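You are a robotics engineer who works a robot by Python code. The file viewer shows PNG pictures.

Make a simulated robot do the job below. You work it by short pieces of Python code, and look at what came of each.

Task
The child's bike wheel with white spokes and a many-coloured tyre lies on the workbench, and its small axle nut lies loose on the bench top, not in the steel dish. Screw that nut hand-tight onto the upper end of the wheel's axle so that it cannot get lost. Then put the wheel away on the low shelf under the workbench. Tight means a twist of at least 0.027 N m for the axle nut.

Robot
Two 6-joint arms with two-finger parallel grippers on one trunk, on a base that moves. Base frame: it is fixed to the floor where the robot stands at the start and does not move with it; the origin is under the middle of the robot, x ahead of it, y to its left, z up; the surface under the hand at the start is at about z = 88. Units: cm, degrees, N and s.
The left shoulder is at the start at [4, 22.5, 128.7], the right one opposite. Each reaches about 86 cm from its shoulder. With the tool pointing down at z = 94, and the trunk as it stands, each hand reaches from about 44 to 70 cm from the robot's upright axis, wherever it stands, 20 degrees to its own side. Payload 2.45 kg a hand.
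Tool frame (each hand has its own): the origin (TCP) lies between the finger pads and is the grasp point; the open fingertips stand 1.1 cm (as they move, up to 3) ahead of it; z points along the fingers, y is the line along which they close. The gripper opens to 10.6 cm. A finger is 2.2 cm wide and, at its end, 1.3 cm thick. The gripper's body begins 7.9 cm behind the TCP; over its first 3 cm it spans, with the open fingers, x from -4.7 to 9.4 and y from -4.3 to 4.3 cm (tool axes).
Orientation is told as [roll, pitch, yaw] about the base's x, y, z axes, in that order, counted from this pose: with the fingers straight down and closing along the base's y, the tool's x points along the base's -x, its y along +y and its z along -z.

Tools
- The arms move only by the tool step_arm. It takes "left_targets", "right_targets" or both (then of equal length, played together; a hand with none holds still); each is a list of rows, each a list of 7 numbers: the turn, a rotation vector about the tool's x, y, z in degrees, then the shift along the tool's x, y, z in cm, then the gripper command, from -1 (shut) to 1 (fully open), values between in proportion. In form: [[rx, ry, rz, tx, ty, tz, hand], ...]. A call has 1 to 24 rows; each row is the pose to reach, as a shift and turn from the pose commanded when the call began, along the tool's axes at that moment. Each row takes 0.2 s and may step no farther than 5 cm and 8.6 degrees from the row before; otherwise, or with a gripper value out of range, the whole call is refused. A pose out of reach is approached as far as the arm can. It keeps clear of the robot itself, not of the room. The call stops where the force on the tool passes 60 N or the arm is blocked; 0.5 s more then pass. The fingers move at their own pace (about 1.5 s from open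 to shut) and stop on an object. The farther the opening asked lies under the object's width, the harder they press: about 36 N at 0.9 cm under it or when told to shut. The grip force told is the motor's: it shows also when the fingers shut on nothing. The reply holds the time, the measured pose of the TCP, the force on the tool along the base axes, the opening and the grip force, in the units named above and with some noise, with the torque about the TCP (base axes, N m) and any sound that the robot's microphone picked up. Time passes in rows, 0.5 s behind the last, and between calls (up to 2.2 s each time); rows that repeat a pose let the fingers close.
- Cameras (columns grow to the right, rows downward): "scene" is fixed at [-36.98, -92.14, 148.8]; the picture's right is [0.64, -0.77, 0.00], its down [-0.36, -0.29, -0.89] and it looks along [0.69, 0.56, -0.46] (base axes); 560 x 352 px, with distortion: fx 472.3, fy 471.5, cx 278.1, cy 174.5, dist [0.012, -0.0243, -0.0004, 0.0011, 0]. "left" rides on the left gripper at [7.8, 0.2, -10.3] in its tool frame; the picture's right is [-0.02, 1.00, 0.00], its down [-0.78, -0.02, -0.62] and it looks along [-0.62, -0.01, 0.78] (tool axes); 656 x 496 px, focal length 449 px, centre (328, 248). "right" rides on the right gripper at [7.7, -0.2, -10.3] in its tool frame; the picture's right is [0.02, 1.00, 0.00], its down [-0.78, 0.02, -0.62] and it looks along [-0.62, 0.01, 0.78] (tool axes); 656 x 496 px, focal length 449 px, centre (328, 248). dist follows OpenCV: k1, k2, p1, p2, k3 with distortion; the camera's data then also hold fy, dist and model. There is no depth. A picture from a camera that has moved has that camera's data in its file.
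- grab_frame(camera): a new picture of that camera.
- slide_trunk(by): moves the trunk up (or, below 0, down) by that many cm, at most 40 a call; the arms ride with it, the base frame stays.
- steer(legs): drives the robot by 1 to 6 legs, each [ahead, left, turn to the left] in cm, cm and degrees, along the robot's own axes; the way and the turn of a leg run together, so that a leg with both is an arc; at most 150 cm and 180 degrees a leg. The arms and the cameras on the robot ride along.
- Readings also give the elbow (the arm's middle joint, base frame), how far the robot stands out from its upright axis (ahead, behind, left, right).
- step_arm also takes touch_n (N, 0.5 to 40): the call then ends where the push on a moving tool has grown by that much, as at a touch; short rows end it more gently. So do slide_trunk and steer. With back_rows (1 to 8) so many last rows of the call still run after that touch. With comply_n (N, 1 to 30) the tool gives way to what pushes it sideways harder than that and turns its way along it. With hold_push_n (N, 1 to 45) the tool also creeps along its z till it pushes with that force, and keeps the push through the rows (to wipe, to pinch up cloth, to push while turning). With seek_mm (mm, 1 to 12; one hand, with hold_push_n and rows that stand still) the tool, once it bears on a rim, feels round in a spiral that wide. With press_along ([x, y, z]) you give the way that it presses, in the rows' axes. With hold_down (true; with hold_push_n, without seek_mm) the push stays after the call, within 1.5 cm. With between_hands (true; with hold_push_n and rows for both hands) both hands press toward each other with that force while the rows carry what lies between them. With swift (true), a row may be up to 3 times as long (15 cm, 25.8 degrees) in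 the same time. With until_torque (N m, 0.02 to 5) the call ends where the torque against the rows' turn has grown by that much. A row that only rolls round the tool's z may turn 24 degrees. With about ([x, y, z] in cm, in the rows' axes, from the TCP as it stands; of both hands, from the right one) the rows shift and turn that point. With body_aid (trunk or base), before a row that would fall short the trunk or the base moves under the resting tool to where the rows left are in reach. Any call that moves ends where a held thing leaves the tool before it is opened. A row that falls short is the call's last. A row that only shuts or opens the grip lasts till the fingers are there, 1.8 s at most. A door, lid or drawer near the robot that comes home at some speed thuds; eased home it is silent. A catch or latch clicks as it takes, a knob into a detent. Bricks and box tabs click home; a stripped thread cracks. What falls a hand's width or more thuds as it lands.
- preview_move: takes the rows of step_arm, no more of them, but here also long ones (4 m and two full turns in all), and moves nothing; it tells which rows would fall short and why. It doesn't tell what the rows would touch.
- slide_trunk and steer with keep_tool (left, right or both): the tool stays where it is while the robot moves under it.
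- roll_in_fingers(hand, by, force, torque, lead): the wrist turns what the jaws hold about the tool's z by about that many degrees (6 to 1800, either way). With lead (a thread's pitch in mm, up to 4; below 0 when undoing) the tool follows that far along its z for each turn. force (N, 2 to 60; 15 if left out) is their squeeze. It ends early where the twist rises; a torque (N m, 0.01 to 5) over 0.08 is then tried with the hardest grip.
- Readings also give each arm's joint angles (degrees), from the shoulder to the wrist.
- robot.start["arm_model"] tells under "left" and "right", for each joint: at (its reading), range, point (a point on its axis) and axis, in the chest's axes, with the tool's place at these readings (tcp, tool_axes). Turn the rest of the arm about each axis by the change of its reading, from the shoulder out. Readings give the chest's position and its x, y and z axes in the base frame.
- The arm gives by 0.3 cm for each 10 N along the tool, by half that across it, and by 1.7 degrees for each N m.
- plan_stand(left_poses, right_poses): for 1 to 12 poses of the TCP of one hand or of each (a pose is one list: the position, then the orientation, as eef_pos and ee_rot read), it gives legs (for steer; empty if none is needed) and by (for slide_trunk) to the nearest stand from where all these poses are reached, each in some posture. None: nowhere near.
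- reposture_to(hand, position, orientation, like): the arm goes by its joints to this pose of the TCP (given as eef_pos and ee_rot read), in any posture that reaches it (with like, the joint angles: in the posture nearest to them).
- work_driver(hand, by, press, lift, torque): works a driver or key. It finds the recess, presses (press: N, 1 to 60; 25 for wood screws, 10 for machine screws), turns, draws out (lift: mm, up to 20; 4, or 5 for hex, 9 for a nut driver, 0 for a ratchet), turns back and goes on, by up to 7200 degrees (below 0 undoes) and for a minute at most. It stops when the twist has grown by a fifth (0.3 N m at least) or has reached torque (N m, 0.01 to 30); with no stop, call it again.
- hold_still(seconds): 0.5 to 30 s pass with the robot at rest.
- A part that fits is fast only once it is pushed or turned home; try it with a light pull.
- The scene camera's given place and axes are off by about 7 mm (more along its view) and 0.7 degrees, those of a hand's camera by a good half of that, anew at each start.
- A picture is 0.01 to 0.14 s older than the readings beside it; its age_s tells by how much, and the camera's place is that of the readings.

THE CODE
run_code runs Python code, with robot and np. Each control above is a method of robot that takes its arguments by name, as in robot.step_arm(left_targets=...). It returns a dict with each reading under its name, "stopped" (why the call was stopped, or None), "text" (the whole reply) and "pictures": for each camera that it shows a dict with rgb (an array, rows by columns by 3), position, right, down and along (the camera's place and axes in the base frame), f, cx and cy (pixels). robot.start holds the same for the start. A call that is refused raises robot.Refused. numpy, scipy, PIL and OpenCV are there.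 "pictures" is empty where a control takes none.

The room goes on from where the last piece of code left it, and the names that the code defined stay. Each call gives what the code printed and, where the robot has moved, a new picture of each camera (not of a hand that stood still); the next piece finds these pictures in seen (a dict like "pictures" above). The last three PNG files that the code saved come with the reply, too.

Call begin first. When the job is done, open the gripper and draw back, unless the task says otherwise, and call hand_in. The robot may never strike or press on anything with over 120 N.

Request:
begin()

```text
The code runs in /workdir/runs/start0.
time: 0.0
left_eef_pos: [51.27, 22.46, 114.19]
left_ee_rot: [0.0, -0.1, -0.1]
left_wrist_force: [-0.7, -0.4, -0.3]
left_ft_torque: [0.0, 0.01, 0.02]
left_width: 10.61
left_finger_force: 0.0
left_joint angles: [145.2, 0.0, 0.0, 94.8, 0.0, -50.2, 0.0]
left_elbow: [24.93, 22.46, 153.4]
right_eef_pos: [37.14, -35.57, 114.23]
right_ee_rot: [-0.1, 0.0, 0.0]
right_wrist_force: [-0.9, -0.5, -0.1]
right_ft_torque: [0.05, 0.03, 0.01]
right_width: 10.57
right_finger_force: 0.1
right_joint angles: [169.6, 45.3, 0.0, 121.8, -54.8, -59.0, 25.9]
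right_elbow: [11.11, -45.5, 150.56]
trunk travel left (down, up): [-40.0, 10.6]
robot x, y, heading: [0.34, 0.22, -0.0]
stands out: [55.9, 33.1, 38.9, 53.5]
chest position: [0.08, 0.06, 128.76]
chest axes: [[1.0, 0.0, -0.0001], [0.0, 1.0, 0.0], [0.0001, 0.0, 1.0]]
at 0 s; pictures: scene, right, left
```

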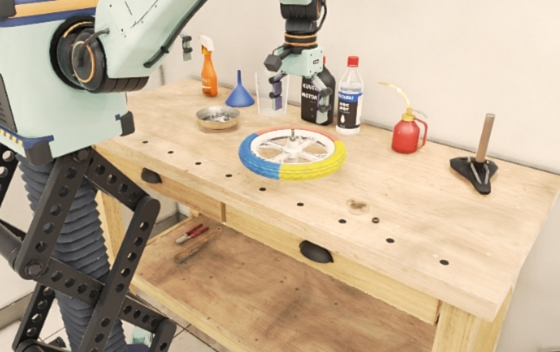

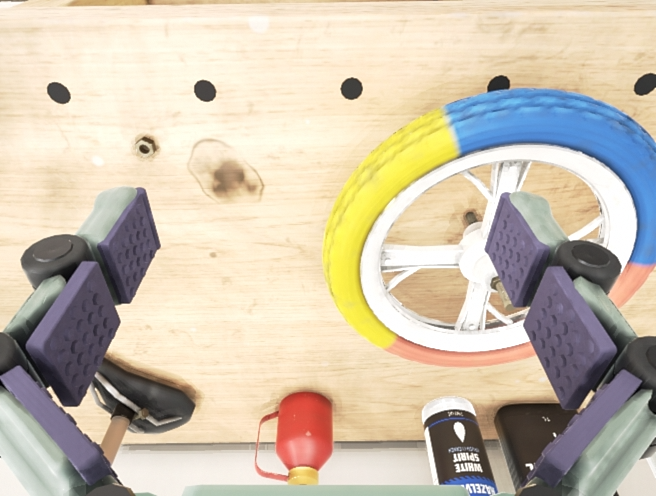

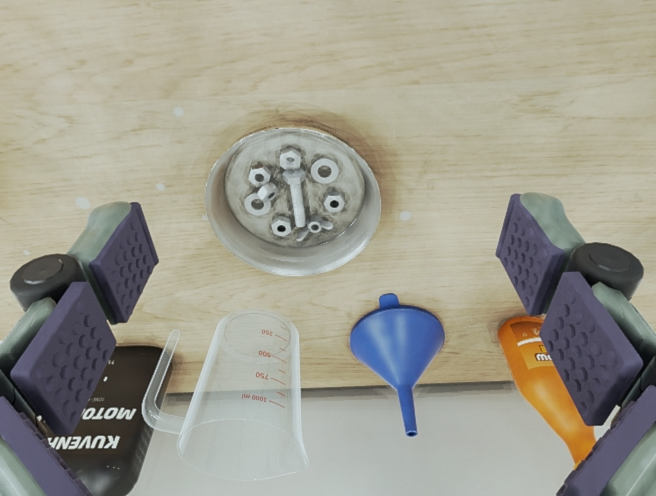

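```python
import numpy as np, cv2, os
from PIL import Image
print(os.getcwd())
st=robot.start
for k,v in st.items():
    if k not in('pictures','text'): print(k,v)
for c,p in st['pictures'].items():
    print(c,{k:v for k,v in p.items() if k!='rgb'})
def save(p,name,scale=2,box=None):
    im=Image.fromarray(np.asarray(p['rgb']).astype(np.uint8))
    if box: im=im.crop(box)
    im=im.resize((int(im.width*scale),int(im.height*scale)),Image.BICUBIC)
    im.save(name)
save(st['pictures']['scene'],'a.png',3)
save(st['pictures']['right'],'b.png',2)
```

```text
/workdir/runs/start0
stopped None
time 0.0
left_eef_pos [51.27, 22.46, 114.19]
left_ee_rot [0.0, -0.1, -0.1]
left_wrist_force [-0.7, -0.4, -0.3]
left_ft_torque [0.0, 0.01, 0.02]
left_width 10.61
left_finger_force 0.0
left_joint angles [145.2, 0.0, 0.0, 94.8, 0.0, -50.2, 0.0]
left_elbow [24.93, 22.46, 153.4]
right_eef_pos [37.14, -35.57, 114.23]
right_ee_rot [-0.1, 0.0, 0.0]
right_wrist_force [-0.9, -0.5, -0.1]
right_ft_torque [0.05, 0.03, 0.01]
right_width 10.57
right_finger_force 0.1
right_joint angles [169.6, 45.3, 0.0, 121.8, -54.8, -59.0, 25.9]
right_elbow [11.11, -45.5, 150.56]
trunk travel left (down, up) [-40.0, 10.6]
robot x, y, heading [0.34, 0.22, -0.0]
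stands out [55.9, 33.1, 38.9, 53.5]
chest position [0.08, 0.06, 128.76]
chest axes [[1.0, 0.0, -0.0001], [0.0, 1.0, 0.0], [0.0001, 0.0, 1.0]]
arm_model {'left': {'at': [145.22, 0.0, 0.0, 94.85, 0.02, -50.25, -0.01], 'range': [[-66.0, 170.0], [-23.0, 147.0], [0.0, 0.0], [2.0, 144.0], [-164.0, 164.0], [-115.0, 115.0], [-172.0, 172.0]], 'point': [[3.98, 15.51, 0.0], [3.98, 22.51, 0.0], [9.55, 22.51, 8.01], [24.99, 22.51, 24.99], [34.67, 22.51, 20.88], [51.16, 22.51, 7.22], [51.17, 22.51, 1.72]], 'axis': [[0.0, -1.0, 0.0], [-0.8214, 0.0, 0.5703], [0.0, 0.0, 0.0], [0.0, 1.0, -0.0001], [-0.7703, 0.0, 0.6377], [0.0002, -1.0, 0.0004], [-0.0023, 0.0004, 1.0]], 'slides': [False, False, False, False, False, False, False], 'tcp': [51.21, 22.5, -14.48], 'tool_axes': [[-1.0, 0.0, -0.0023], [0.0, 1.0, -0.0004], [0.0023, -0.0004, -1.0]]}, 'right': {'at': [169.6, 45.26, 0.0, 121.75, -54.76, -58.97, 25.93], 'range': [[-66.0, 170.0], [-23.0, 147.0], [0.0, 0.0], [2.0, 144.0], [-164.0, 164.0], [-115.0, 115.0], [-172.0, 172.0]], 'point': [[3.98, -15.49, 0.0], [3.98, -22.49, 0.0], [5.22, -29.42, 6.75], [11.06, -45.59, 21.97], [20.7, -43.63, 18.23], [37.17, -35.63, 7.15], [37.16, -35.64, 1.65]], 'axis': [[0.0, -1.0, 0.0], [0.9836, 0.0, -0.1805], [0.0, 0.0, 0.0], [0.1282, 0.7039, 0.6987], [0.7695, 0.3738, -0.5178], [0.437, -0.8995, 0.0002], [-0.0023, -0.0013, -1.0]], 'slides': [False, False, False, False, False, False, False], 'tcp': [37.12, -35.66, -14.55], 'tool_axes': [[-1.0, 0.0004, 0.0023], [0.0004, 1.0, -0.0013], [-0.0023, -0.0013, -1.0]]}}
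scene {'position': array([-36.98, -92.14, 148.8 ]), 'right': array([ 0.6355, -0.7721,  0.    ]), 'down': array([-0.3561, -0.2932, -0.8873]), 'along': array([ 0.685 ,  0.5639, -0.4613]), 'f': 472.3, 'cx': 278.1, 'cy': 174.5, 'fy': 471.5, 'dist': array([ 0.012 , -0.0243, -0.0004,  0.0011,  0.    ]), 'model': 'radial', 'age_s': 0.097}
right {'position': array([ 29.34, -35.76, 124.61]), 'right': array([-0.0217,  0.9998, -0.0012]), 'down': array([0.7846, 0.0178, 0.6198]), 'along': array([ 0.6197,  0.0124, -0.7848]), 'f': 448.9, 'cx': 328.0, 'cy': 248.0, 'age_s': 0.045}
left {'position': array([ 43.5 ,  22.64, 124.48]), 'right': array([ 0.0202,  0.9998, -0.    ]), 'down': array([ 0.7831, -0.0158,  0.6218]), 'along': array([ 0.6216, -0.0126, -0.7833]), 'f': 448.9, 'cx': 328.0, 'cy': 248.0, 'age_s': 0.036}
at 0 s; pictures: a.png, b.png
```

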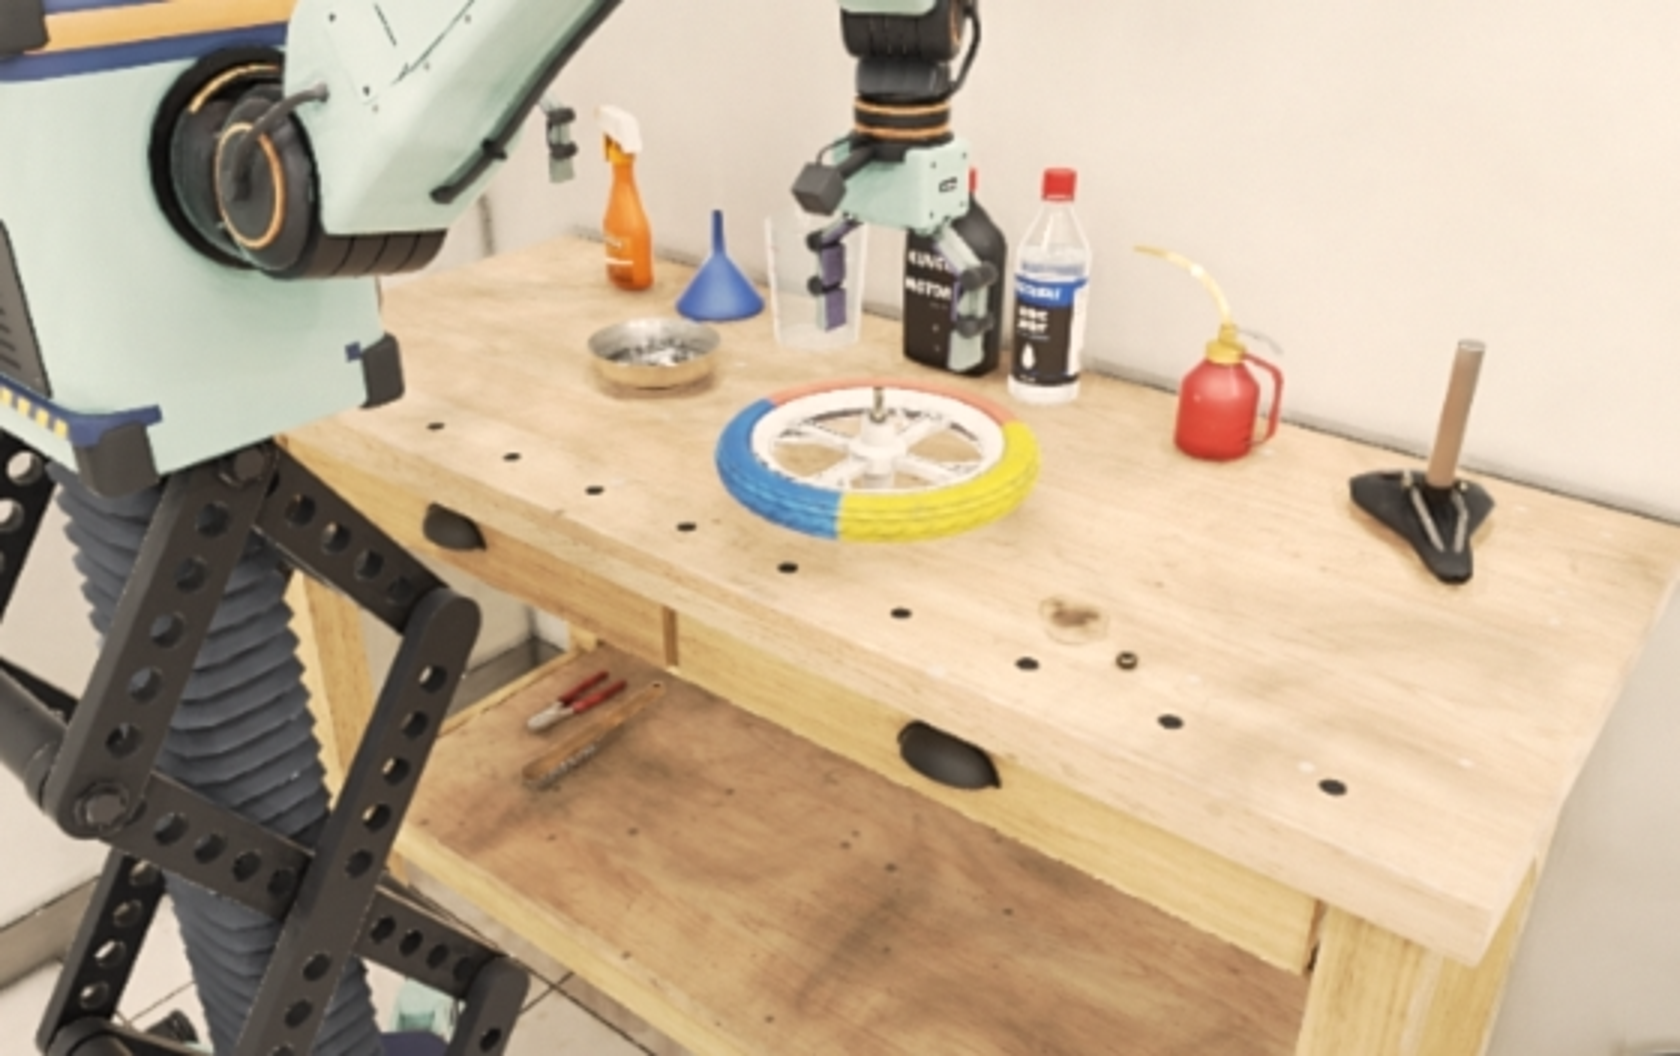

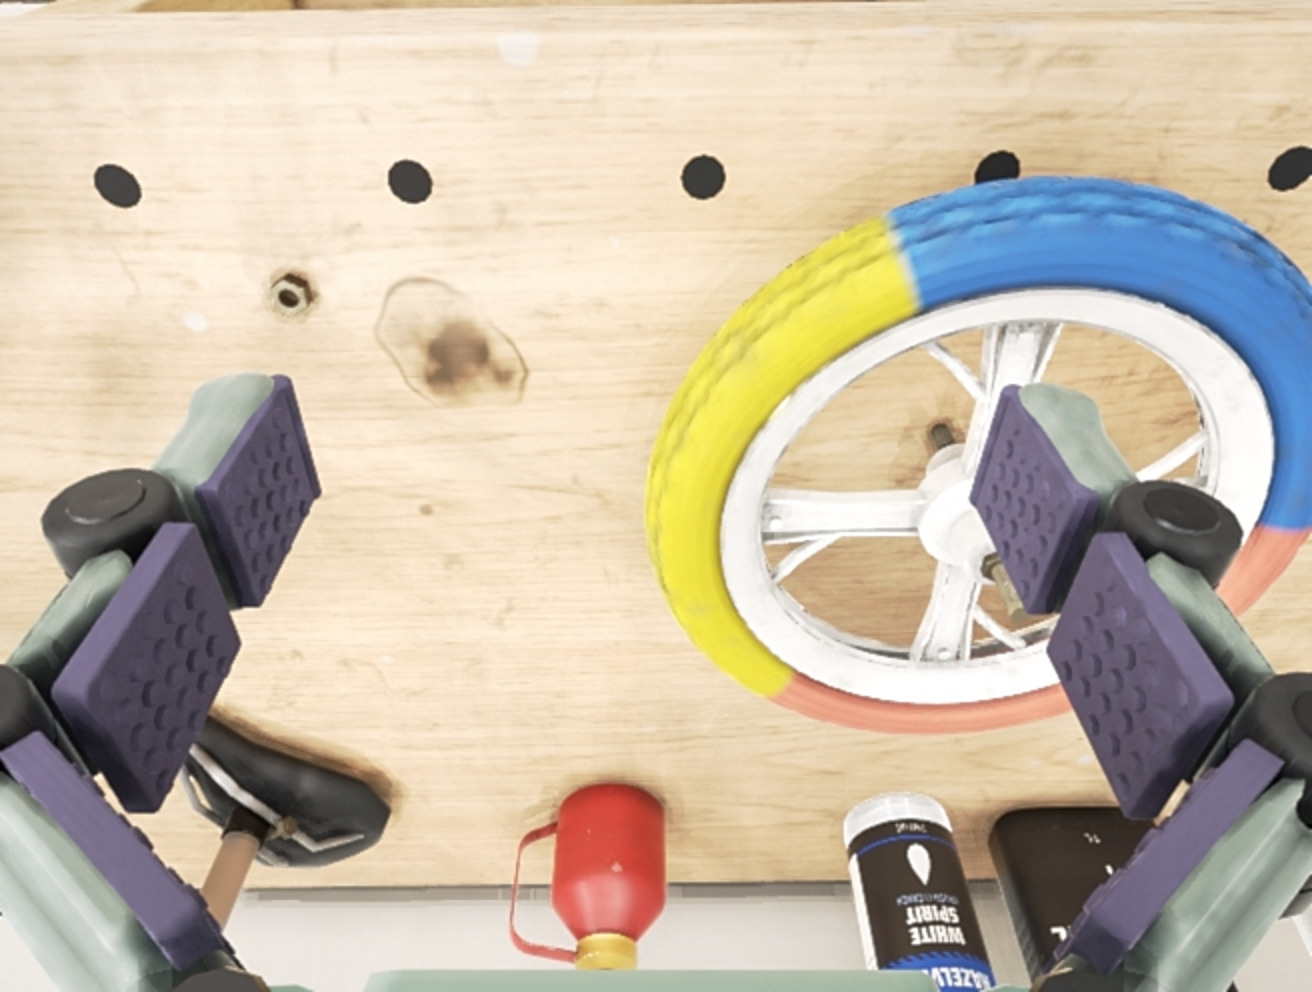

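```python
from scipy.spatial.transform import Rotation as Rot
def ray(p,u,v):
    x=(u-p['cx'])/p['f']; y=(v-p['cy'])/p.get('fy',p['f'])
    if 'dist' in p:
        K=np.array([[p['f'],0,p['cx']],[0,p['fy'],p['cy']],[0,0,1]])
        x,y=cv2.undistortPoints(np.array([[[u,v]]],float),K,np.array(p['dist']))[0,0]
    d=np.array(p['right'])*x+np.array(p['down'])*y+np.array(p['along'])
    return np.array(p['position'],float),d/np.linalg.norm(d)
def hit(p,u,v,z):
    o,d=ray(p,u,v); return o+d*(z-o[2])/d[2]
def tri(*obs):
    A=np.zeros((3,3));b=np.zeros(3);R=[]
    for p,u,v in obs:
        o,d=ray(p,u,v);M=np.eye(3)-np.outer(d,d);A+=M;b+=M@o;R.append((o,M))
    X=np.linalg.solve(A,b)
    return X,[round(float(np.linalg.norm(M@(X-o))),2) for o,M in R]
def proj(p,X):
    d=np.array(X,float)-p['position']
    x,y,z=d@p['right'],d@p['down'],d@p['along']
    return np.array([p['cx']+p['f']*x/z,p['cy']+p.get('fy',p['f'])*y/z])
np.set_printoptions(precision=2,suppress=True)
S0=st['pictures']['scene'];R0=st['pictures']['right'];L0=st['pictures']['left']
print('nut',hit(R0,146,147,88.4),hit(S0,375.5,220,88.4),tri((R0,146,147),(S0,375.5,220)))
print('axle top',tri((R0,508,306),(S0,292.7,129.5)))
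print('axle bot',hit(R0,469,213,88))
print('hole',tri((R0,205,90.5),(S0,342.5,221)),tri((R0,351.5,88.5),(S0,300.5,204)),tri((R0,58.5,93),(S0,390,240.5)))
print('front edge',hit(R0,328,3,88),hit(S0,497,308,88),hit(S0,100,143,88))
print('back',hit(R0,328,442,88),hit(S0,193,79,88))
save(R0,'a.png',5,(420,180,560,330))
save(S0,'b.png',8,(230,115,355,190))
save(R0,'c.png',10,(116,117,176,177))
```

```text
nut [ 47.06 -51.32  88.4 ] [ 49.34 -50.55  88.4 ] (array([ 46.98, -51.24,  89.53]), [0.52, 0.52])
axle top (array([ 51.24, -23.61, 103.47]), [0.57, 0.57])
axle bot [ 53.57 -21.48  88.  ]
hole (array([ 42.03, -45.52,  89.48]), [0.5, 0.5]) (array([ 41.34, -34.07,  90.08]), [0.45, 0.45]) (array([ 42.61, -57.31,  89.04]), [0.44, 0.44])
front edge [ 35.58 -35.67  88.  ] [ 37.99 -81.53  88.  ] [33.95 40.11 88.  ]
back [ 97.24 -34.34  88.  ] [101.71  72.4   88.  ]
at 0 s; pictures: a.png, b.png, c.png
```

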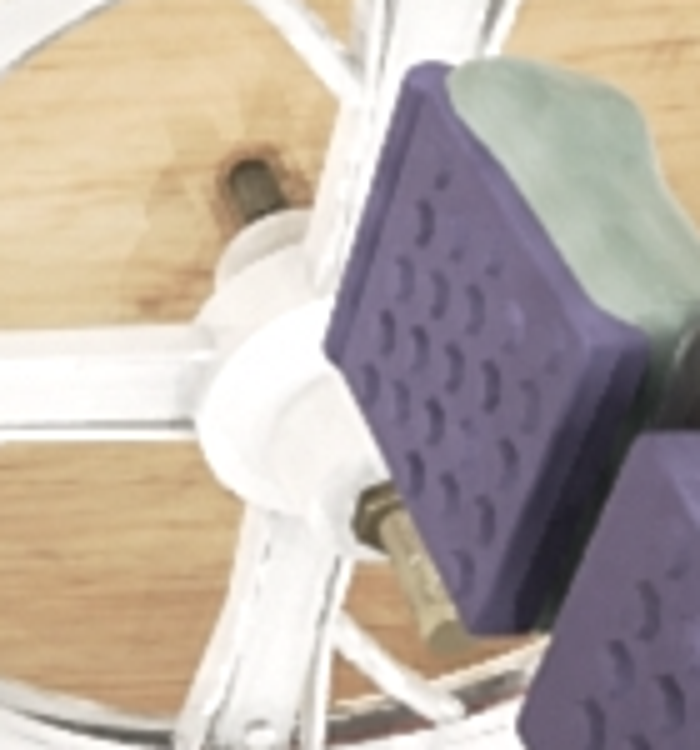

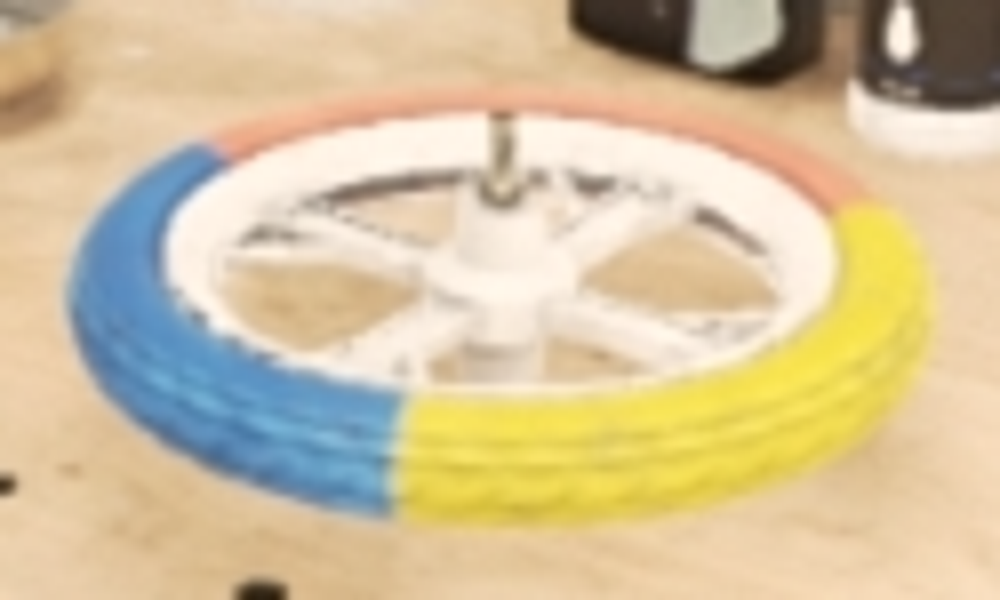

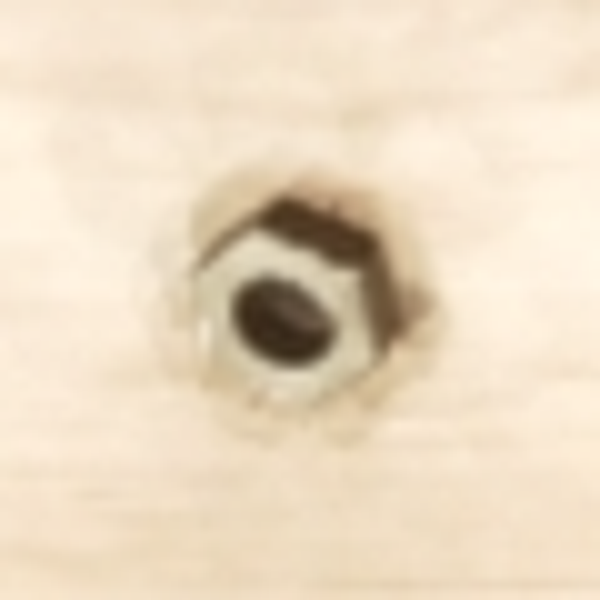

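```python
RB=np.diag([-1.,1,-1])
def Rof(rpy): return Rot.from_euler('xyz',rpy,degrees=True).as_matrix()@RB
def rpyof(R): return Rot.from_matrix(R@RB).as_euler('xyz',degrees=True)
last=dict(st)
grip={'left':1.0,'right':1.0}
def upd(r):
    global last
    for k,v in r.items():
        if k!='pictures': last[k]=v
    return r
def pose(h): return np.array(last[h+'_eef_pos'],float),Rof(last[h+'_ee_rot'])
def show(r,h=None):
    hs=[h] if h else ['left','right']
    print('t',r.get('time'),'stopped:',r.get('stopped'))
    for h in hs:
        print(' ',h,'pos',r.get(h+'_eef_pos'),'rot',r.get(h+'_ee_rot'),'F',r.get(h+'_wrist_force'),'T',r.get(h+'_ft_torque'),'w',r.get(h+'_width'),'ff',r.get(h+'_finger_force'),'q',r.get(h+'_joint angles'))
    for k in r:
        if 'sound' in k or 'hear' in k: print('  ',k,r[k])
def mkrows(h,P=None,R=None,g=None,step=3.0,ang=6.0,n=None):
    p0,R0_=pose(h)
    if P is None: P=p0
    if R is None: R=R0_
    R=np.array(R,float)
    if R.shape==(3,): R=Rof(R)
    d=R0_.T@(np.array(P,float)-p0)
    rv=Rot.from_matrix(R0_.T@R).as_rotvec(degrees=True)
    if n is None: n=int(max(1,np.ceil(np.linalg.norm(d)/step),np.ceil(np.linalg.norm(rv)/ang)))
    if g is None: g=grip[h]
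    return [[*(rv*(i+1)/n),*(d*(i+1)/n),g] for i in range(n)]
def tolist(rows): return [[float(x) for x in r] for r in rows]
def move(h,P=None,R=None,g=None,step=3.0,ang=6.0,hold=0,quiet=False,**kw):
    if g is not None: grip[h]=g
    p0,R0_=pose(h)
    if P is None: P=p0
    if R is None: R=R0_
    for it in range(10):
        rows=mkrows(h,P,R,None,step,ang)
        more=len(rows)+hold>24
        rows=rows[:20] if more else rows+[rows[-1]]*hold
        r=upd(robot.step_arm(**{h+'_targets':tolist(rows)},**kw))
        if r['stopped'] or not more: break
    if not quiet: show(r,h)
    return r
def prev(h,P,R):
    rows=mkrows(h,P,R,None,5,8,n=None)
    if len(rows)>24: rows=mkrows(h,P,R,n=24)
    r=robot.preview_move(**{h+'_targets':tolist(rows)})
    print(r['text'])
    return r
def snap(c):
    r=robot.grab_frame(camera=c)
    return r['pictures'][c]
V={}
r=move('right',[42,-22,118],[0,0,0])
print(r['text'])
V['a']=snap('right')
save(V['a'],'a.png',2)
```

```text
t 1.7 stopped: None
  right pos [41.84, -22.24, 118.17] rot [-0.3, 0.2, 0.0] F [0.1, -0.5, -0.5] T [0.0, -0.02, 0.02] w 10.57 ff 0.0 q [162.3, -1.2, 0.0, 114.6, 1.2, -47.9, -0.4]
time: 1.7
left_eef_pos: [51.25, 22.41, 114.22]
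left_ee_rot: [0.0, -0.1, -0.1]
left_wrist_force: [-0.7, -0.5, -0.1]
left_ft_torque: [0.02, 0.02, 0.0]
left_width: 10.61
left_finger_force: 0.0
left_joint angles: [145.2, 0.0, 0.0, 94.8, 0.0, -50.3, 0.0]
left_elbow: [24.93, 22.46, 153.4]
right_eef_pos: [41.84, -22.24, 118.17]
right_ee_rot: [-0.3, 0.2, 0.0]
right_wrist_force: [0.1, -0.5, -0.5]
right_ft_torque: [0.0, -0.02, 0.02]
right_width: 10.57
right_finger_force: 0.0
right_joint angles: [162.3, -1.2, 0.0, 114.6, 1.2, -47.9, -0.4]
right_elbow: [16.82, -22.01, 158.63]
right joints allow a turn about the tool's z of: [170.0, -170.0]
trunk travel left (down, up): [-40.0, 10.6]
robot x, y, heading: [0.34, 0.22, -0.0]
stands out: [55.9, 33.1, 38.9, 39.1]
chest position: [-0.01, -0.18, 128.66]
chest axes: [[1.0, 0.0, 0.0003], [0.0, 1.0, 0.0007], [-0.0003, -0.0007, 1.0]]
at 2 s; pictures: scene, right, a.png
```

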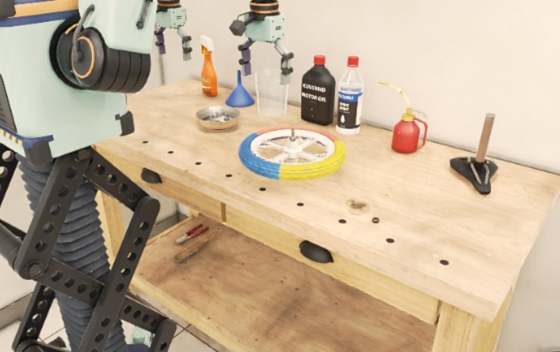

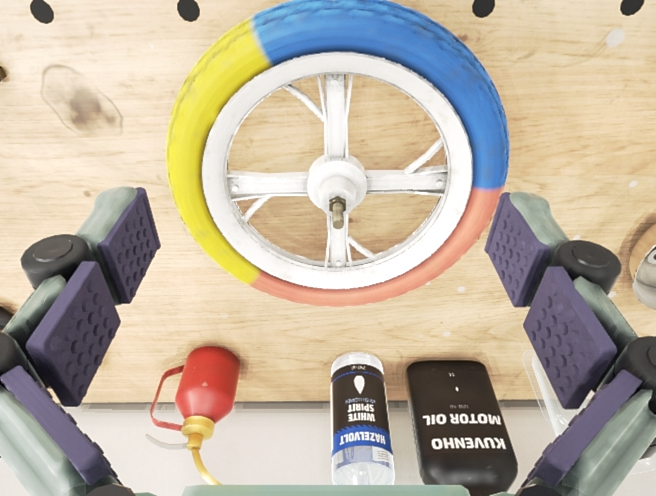

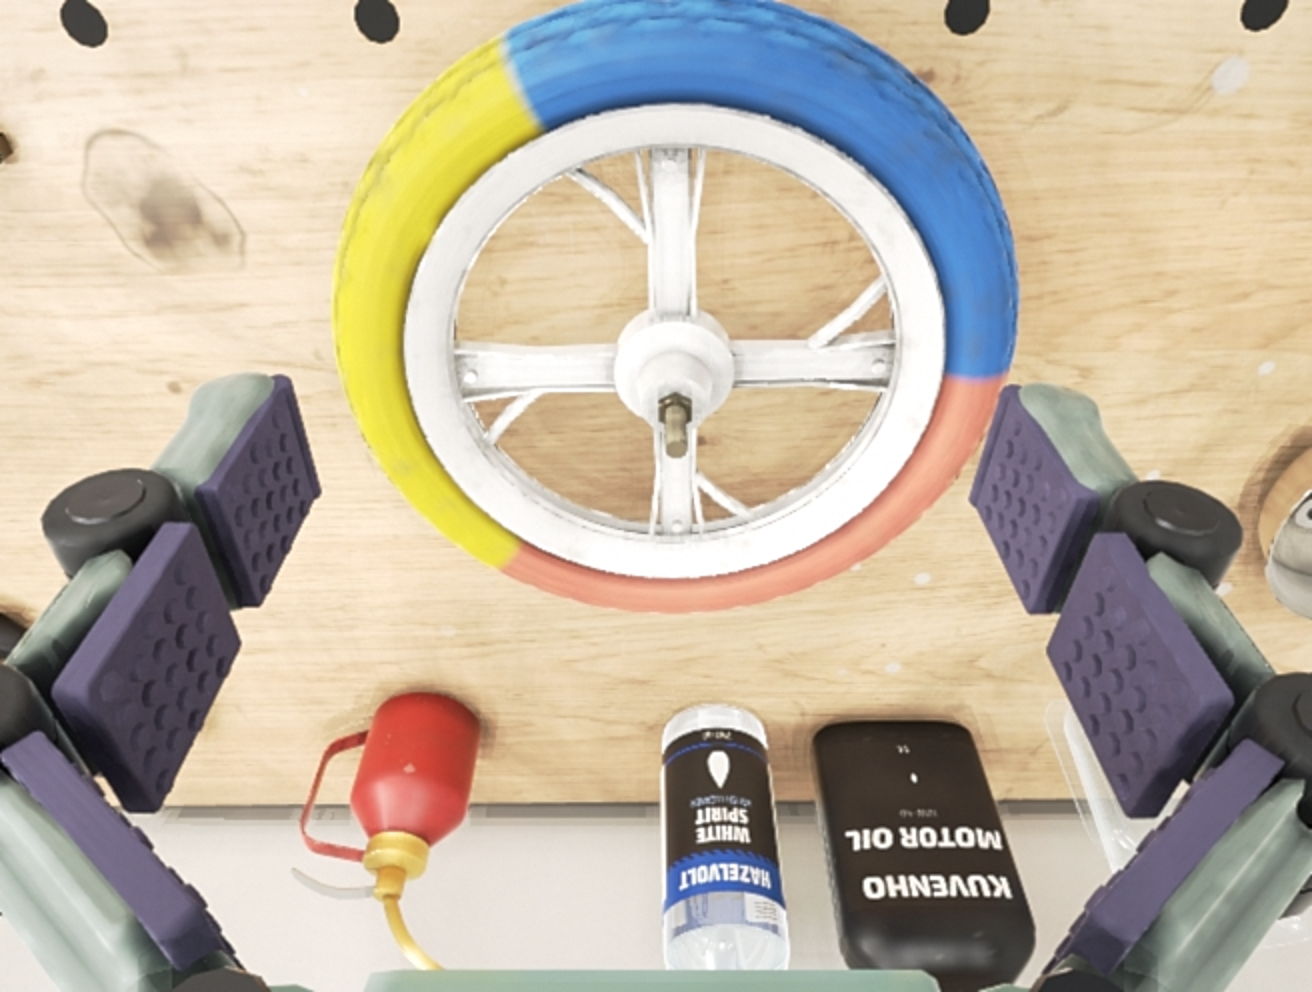

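```python
def look(name,P,R,h='right'):
    r=move(h,P,R,hold=2)
    V[name]=snap(h)
    return V[name]
look('b',[49,-28,111],[0,0,0])
look('c',[49,-15,111],[0,0,0])
look('d',[55,-21.5,111],[0,0,0])
for n,f in zip('bcd',['a.png','b.png','c.png']): save(V[n],f,2)
```

```text
t 3.6 stopped: None
  right pos [49.12, -27.87, 110.83] rot [0.2, -0.2, 0.1] F [-0.1, 0.5, -0.1] T [-0.03, 0.0, -0.01] w 10.57 ff 0.0 q [144.5, 10.6, 0.0, 100.5, -12.1, -44.1, 2.5]
t 5.7 stopped: None
  right pos [49.16, -14.87, 111.13] rot [0.2, 0.3, -0.1] F [-0.1, -0.5, 0.0] T [0.02, 0.03, 0.0] w 10.57 ff 0.1 q [144.6, -14.2, 0.0, 99.2, 16.5, -46.0, -3.3]
t 7.1 stopped: None
  right pos [54.85, -21.54, 110.78] rot [-0.3, -0.1, 0.1] F [0.0, 0.2, 0.1] T [0.01, 0.0, -0.01] w 10.57 ff 0.0 q [136.2, -1.5, 0.0, 85.6, 1.2, -50.6, 0.2]
at 7 s; pictures: scene, right, a.png, b.png, c.png
```

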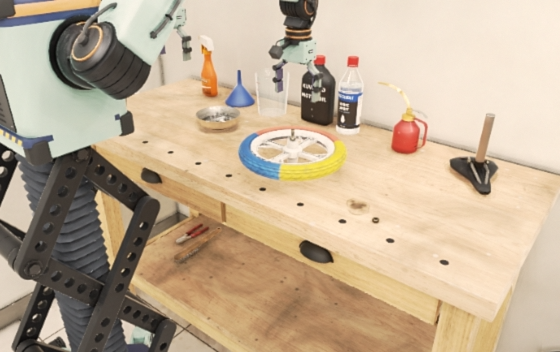

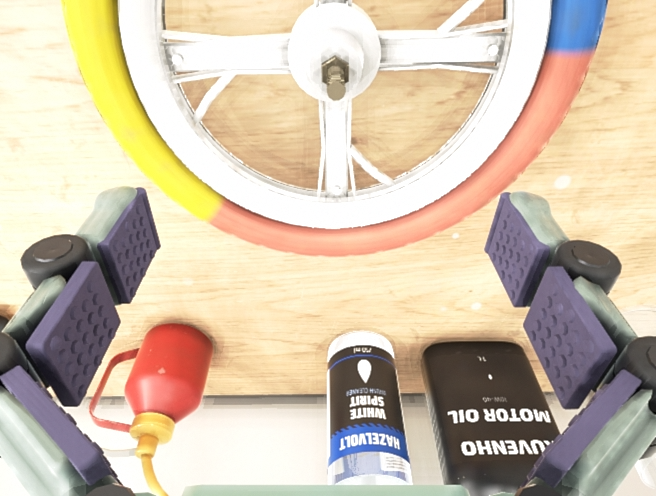

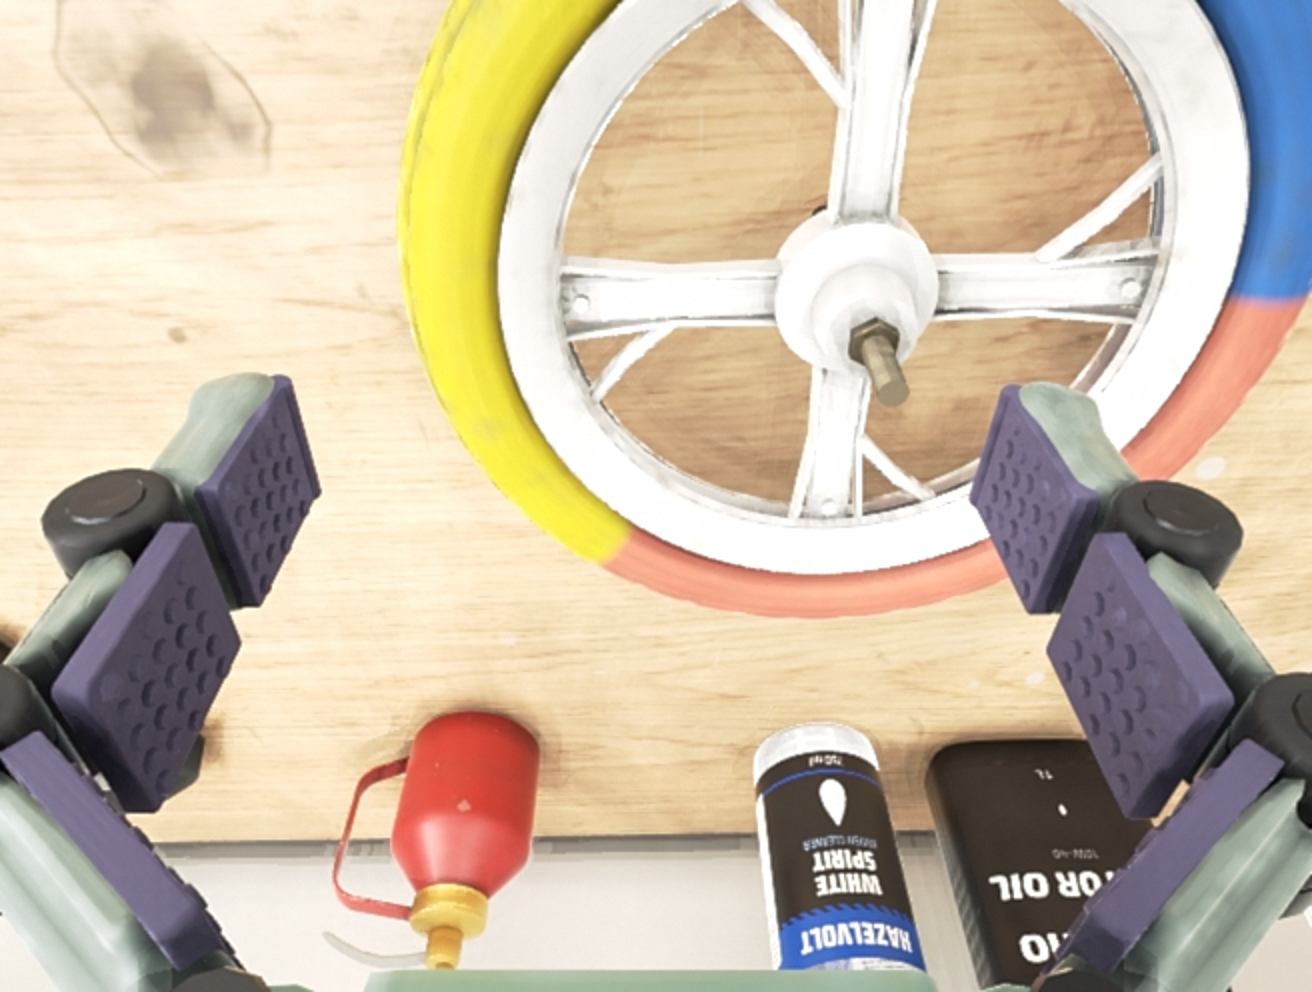

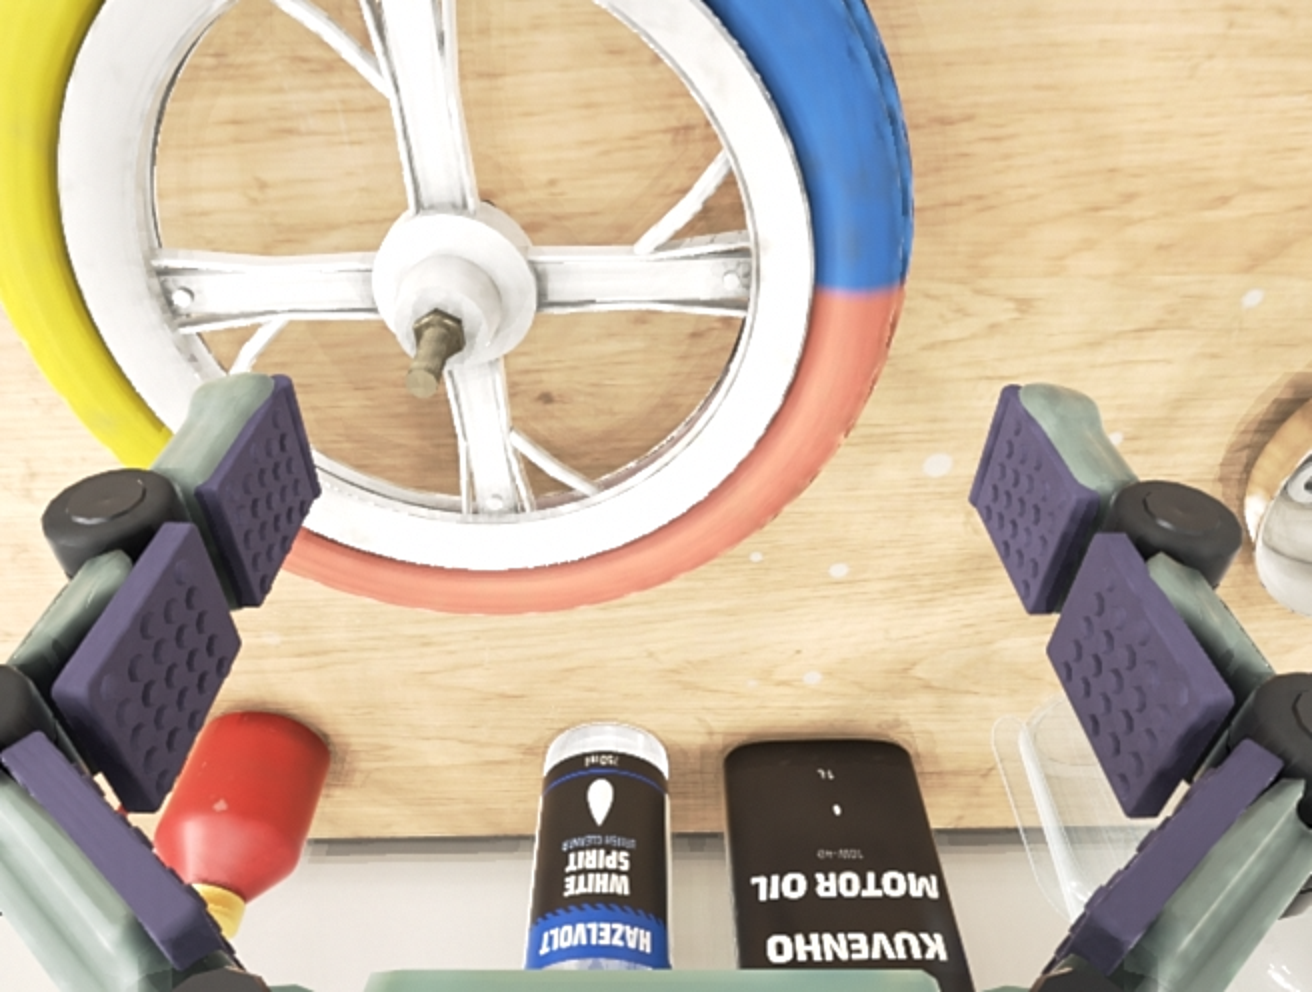

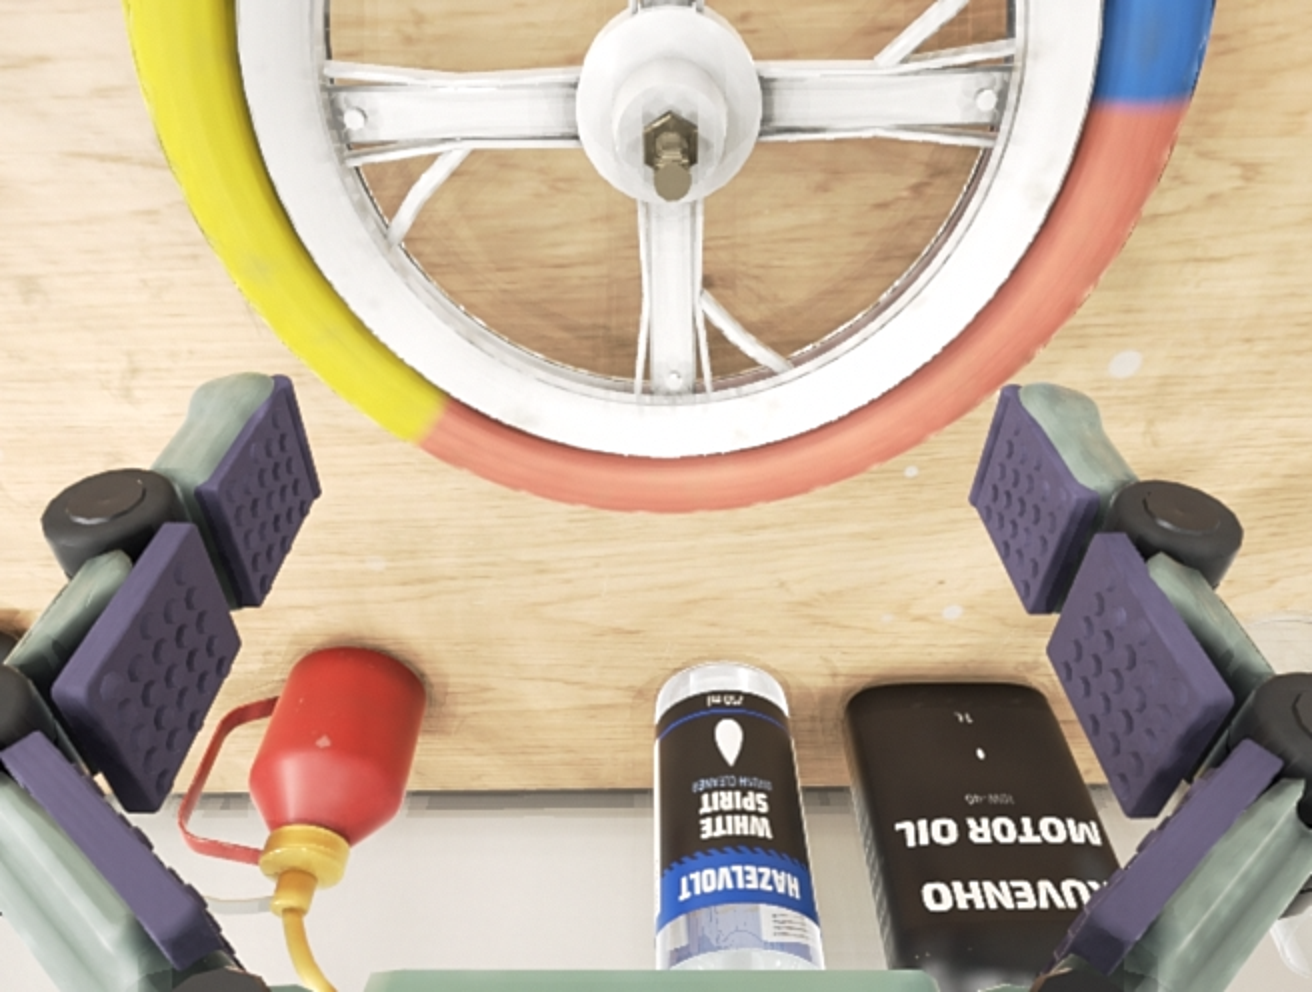

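```python
from PIL import ImageDraw
def crop(p,c,half=30,scale=8,grid=10):
    u0,v0=int(c[0])-half,int(c[1])-half
    im=Image.fromarray(np.asarray(p['rgb']).astype(np.uint8)).crop((u0,v0,u0+2*half,v0+2*half)).resize((2*half*scale,2*half*scale),Image.BICUBIC)
    d=ImageDraw.Draw(im)
    for u in range((u0//grid+1)*grid,u0+2*half,grid):
        x=(u-u0+0.5)*scale; d.line([x,0,x,8],fill=(255,0,0)); d.text((x-8,9),str(u),fill=(255,0,0))
    for v in range((v0//grid+1)*grid,v0+2*half,grid):
        y=(v-v0+0.5)*scale; d.line([0,y,8,y],fill=(255,0,0)); d.text((10,y-5),str(v),fill=(255,0,0))
    return im
def sheet(ims,name,cols=None):
    cols=cols or len(ims); w=max(i.width for i in ims);h=max(i.height for i in ims)
    rows=(len(ims)+cols-1)//cols
    S=Image.new('RGB',(w*cols,h*rows))
    for i,im in enumerate(ims): S.paste(im,((i%cols)*w,(i//cols)*h))
    S.save(name)
sheet([crop(V['a'],(337,212)),crop(V['b'],(440,180)),crop(V['c'],(216,178)),crop(V['d'],(335,80))],'a.png',2)
obs=[(V['a'],338,224.5),(V['b'],447,195.5),(V['c'],211,191),(V['d'],336,91)]
print(tri(*obs))
for nm,o in dict(rl=[(V['a'],235,189),(V['b'],290.5,152),(V['c'],91,149),(V['d'],177.5,59.5)],rr=[(V['a'],439,183.5),(V['b'],565,144),(V['c'],365.5,140.5),(V['d'],493,50)],rf=[(V['a'],339,263),(V['b'],414.5,254),(V['c'],248,251),(V['d'],337,189)]).items():
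    print(nm,tri(*o))
```

```text
(array([ 54.32, -21.27, 100.12]), [0.05, 0.08, 0.03, 0.1])
rl (array([ 54.69, -30.21,  94.53]), [0.04, 0.07, 0.04, 0.09])
rr (array([ 53.88, -12.4 ,  94.24]), [0.05, 0.03, 0.04, 0.07])
rf (array([ 63.18, -20.85,  94.27]), [0.07, 0.04, 0.02, 0.05])
at 7 s; pictures: a.png
```

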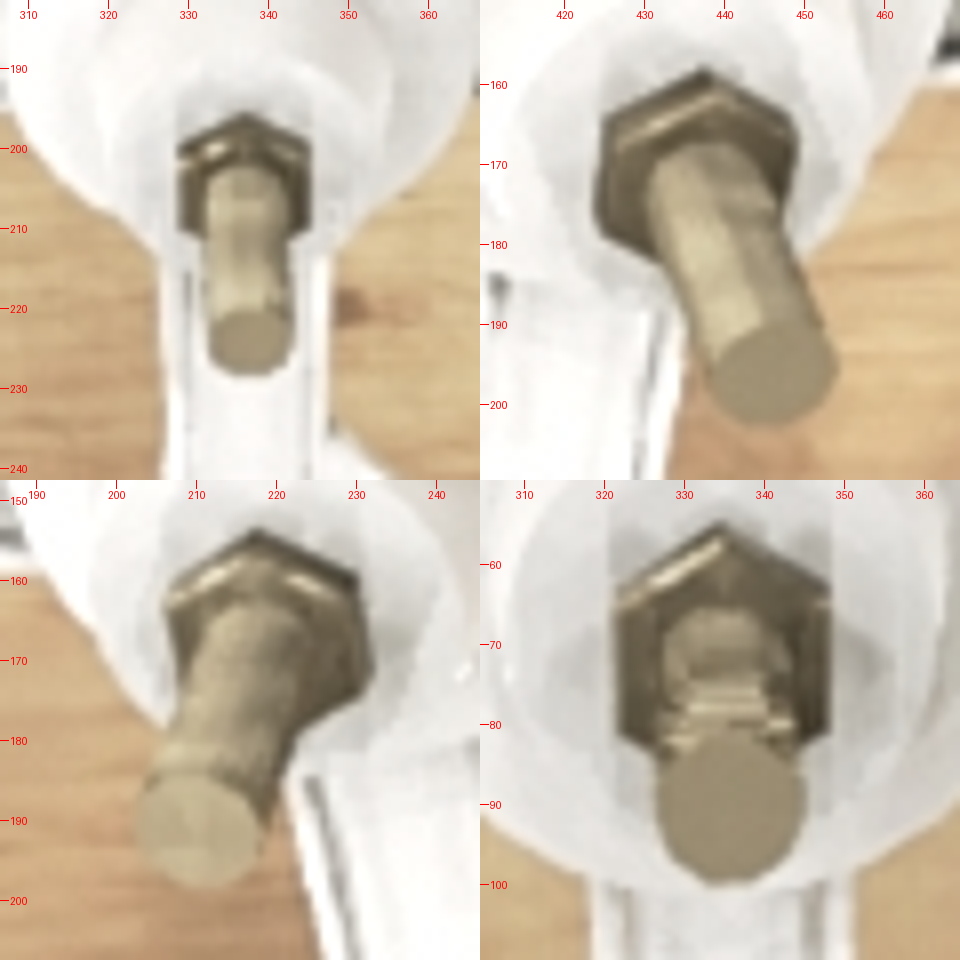

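```python
print('top',tri((V['a'],337.6,224.2),(V['b'],445.8,196),(V['c'],210.3,191.3),(V['d'],335.8,90.3)))
print('locknut',tri((V['a'],337,205),(V['b'],437,171.5),(V['c'],218.8,167.5),(V['d'],335,73)))
print('spot',tri((V['b'],606,233.5),(V['c'],468.5,232),(V['d'],563,181.5),(V['a'],577,237.5)))
print('spot2',tri((V['b'],88.5,167.5),(R0,213,255)))
print('hole',tri((V['a'],188.5,9.5),(R0,351.5,88.5)),tri((V['a'],42,11),(R0,205,90.5)))
# low view
prev('right',[40,-22,101],[0,-40,0])
prev('left',[50,5,101],[-50,0,0])
```

```text
top (array([ 54.33, -21.31, 100.11]), [0.07, 0.05, 0.03, 0.07])
locknut (array([ 54.3 , -21.32,  97.45]), [0.08, 0.08, 0.05, 0.12])
spot (array([62.14, -2.54, 92.45]), [2.4, 0.91, 2.14, 5.35])
spot2 (array([ 59.68, -47.37,  87.85]), [0.09, 0.09])
hole (array([ 41.75, -33.66,  88.09]), [0.07, 0.07]) (array([ 42.12, -45.51,  88.22]), [0.05, 0.05])
right hand would fall short: row 3, 4, 5 (row 3: the arm can't take that pose from this posture; short by 1.7 cm and 4.0 degrees; the last pose is in reach with the trunk moved by 5.0 cm; with body_aid the robot looks for a place from which the rows are in reach)
every row is in reach
at 7 s; pictures: scene
```

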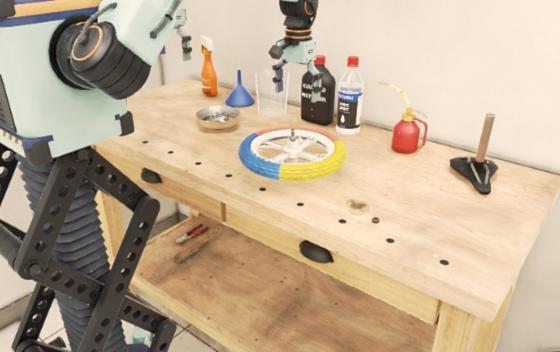

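```python
def Rzy(z,y):
    z=np.array(z,float);z/=np.linalg.norm(z);y=np.array(y,float);y=y-z*(y@z);y/=np.linalg.norm(y)
    return np.column_stack([np.cross(y,z),y,z])
C=np.array([54.3,-21.3,94.05])
def side(az,tilt,sgn):
    a=np.radians(az);t=np.radians(tilt)
    e=np.array([np.cos(a),np.sin(a),0])
    z=-e*np.cos(t)+np.array([0,0,-np.sin(t)])
    return e,Rzy(z,[0,0,sgn])
look('n1',[43,-47,106],[0,0,0])
save(V['n1'],'a.png',2)
print('dish',hit(L0,293,200,91))
for az in (100,115,130):
  for sgn in (1,-1):
    e,R=side(az,20,sgn)
    print(az,sgn,rpyof(R),R[:,0])
    prev('left',C+e*12.6-R[:,2]*10,R)
    prev('left',C+e*12.6,R)
```

```text
t 10.1 stopped: None
  right pos [43.17, -47.03, 106.1] rot [0.1, -0.1, 0.0] F [0.1, -0.6, 0.5] T [0.01, 0.01, -0.02] w 10.57 ff 0.0 q [150.8, 53.4, 0.0, 99.2, -58.1, -55.5, 8.8]
dish [64.63 19.14 91.  ]
100 1 [  70.    0. -170.] [ 0.98  0.17 -0.  ]
left hand would fall short: row 9, 10, 11, 12, 13, 14, 15, 16, 17, 18, 19, 20, 21, 22 (row 9: joint 6 at its end (1 is at the shoulder); short by 0.7 cm and 4.0 degrees; another posture of the arm reaches the last pose; with body_aid the robot looks for a place from which the rows are in reach)
left hand would fall short: row 6, 7, 8, 9, 10, 11, 12, 13, 14, 15, 16, 17, 18, 19, 20, 21, 22 (row 6: the arm would meet the robot's body; short by 1.7 cm and 8.0 degrees; another posture of the arm reaches the last pose; with body_aid the robot looks for a place from which the rows are in reach)
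100 -1 [-70.   0.  10.] [-0.98 -0.17  0.  ]
every row is in reach
every row is in reach
115 1 [  70.    0. -155.] [0.91 0.42 0.  ]
left hand would fall short: row 5, 6, 7, 8, 9, 10, 11, 12, 13, 14, 15, 16, 17, 18, 19, 20 (row 5: the arm would meet the robot's body; short by 0.6 cm and 3.0 degrees; another posture of the arm reaches the last pose; with body_aid the robot looks for a place from which the rows are in reach)
left hand would fall short: row 4, 5, 6, 7, 8, 9, 10, 11, 12, 13, 14, 15, 16, 17, 18, 19, 20 (row 4: the arm would meet the robot's body; short by 0.8 cm and 3.0 degrees; the last pose is in reach with the trunk moved by 10.0 cm; with body_aid the robot looks for a place from which the rows are in reach)
115 -1 [-70.   0.  25.] [-0.91 -0.42  0.  ]
every row is in reach
left hand would fall short: row 9, 10 (row 9: the arm would meet the robot's body; short by 3.6 cm and 7.0 degrees; the last pose is in reach with the trunk moved by 10.0 cm; with body_aid the robot looks for a place from which the rows are in reach)
130 1 [  70.    0. -140.] [ 0.77  0.64 -0.  ]
left hand would fall short: row 4, 5, 6, 7, 8, 9, 10, 11, 12, 13, 14, 15, 16, 17, 18, 19 (row 4: the arm would meet the robot's body; short by 1.2 cm and 5.0 degrees; no clear posture reaches the last pose from here; it does with the base -7.1 cm ahead and -7.1 to the left; it does with the tool turned by [-21.0, -8.0, -20.0] degrees about the base axes; with body_aid the robot looks for a place from which the rows are in reach)
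left hand would fall short: row 4, 5, 6, 7, 8, 9, 10, 11, 12, 13, 14, 15, 16, 17, 18, 19 (row 4: the arm would meet the robot's body; short by 2.3 cm and 9.0 degrees; no clear posture reaches the last pose from here; it does with the base -20.0 cm ahead and 0.0 to the left; it does with the tool turned by [-21.0, -8.0, -20.0] degrees about the base axes; with body_aid the robot looks for a place from which the rows are in reach)
130 -1 [-70.   0.  40.] [-0.77 -0.64  0.  ]
left hand would fall short: row 7, 8, 9, 10 (row 7: the arm would meet the robot's body; short by 1.3 cm and 3.0 degrees; no clear posture reaches the last pose from here; it does with the base -7.1 cm ahead and -7.1 to the left; it does with the tool turned by [-21.0, -8.0, -20.0] degrees about the base axes; with body_aid the robot looks for a place from which the rows are in reach)
left hand would fall short: row 6, 7, 8, 9, 10 (row 6: the arm would meet the robot's body; short by 3.5 cm and 7.0 degrees; no clear posture reaches the last pose from here; it does with the base -20.0 cm ahead and 0.0 to the left; it does with the tool turned by [-21.0, -8.0, -20.0] degrees about the base axes; with body_aid the robot looks for a place from which the rows are in reach)
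at 10 s; pictures: scene, right, a.png
```

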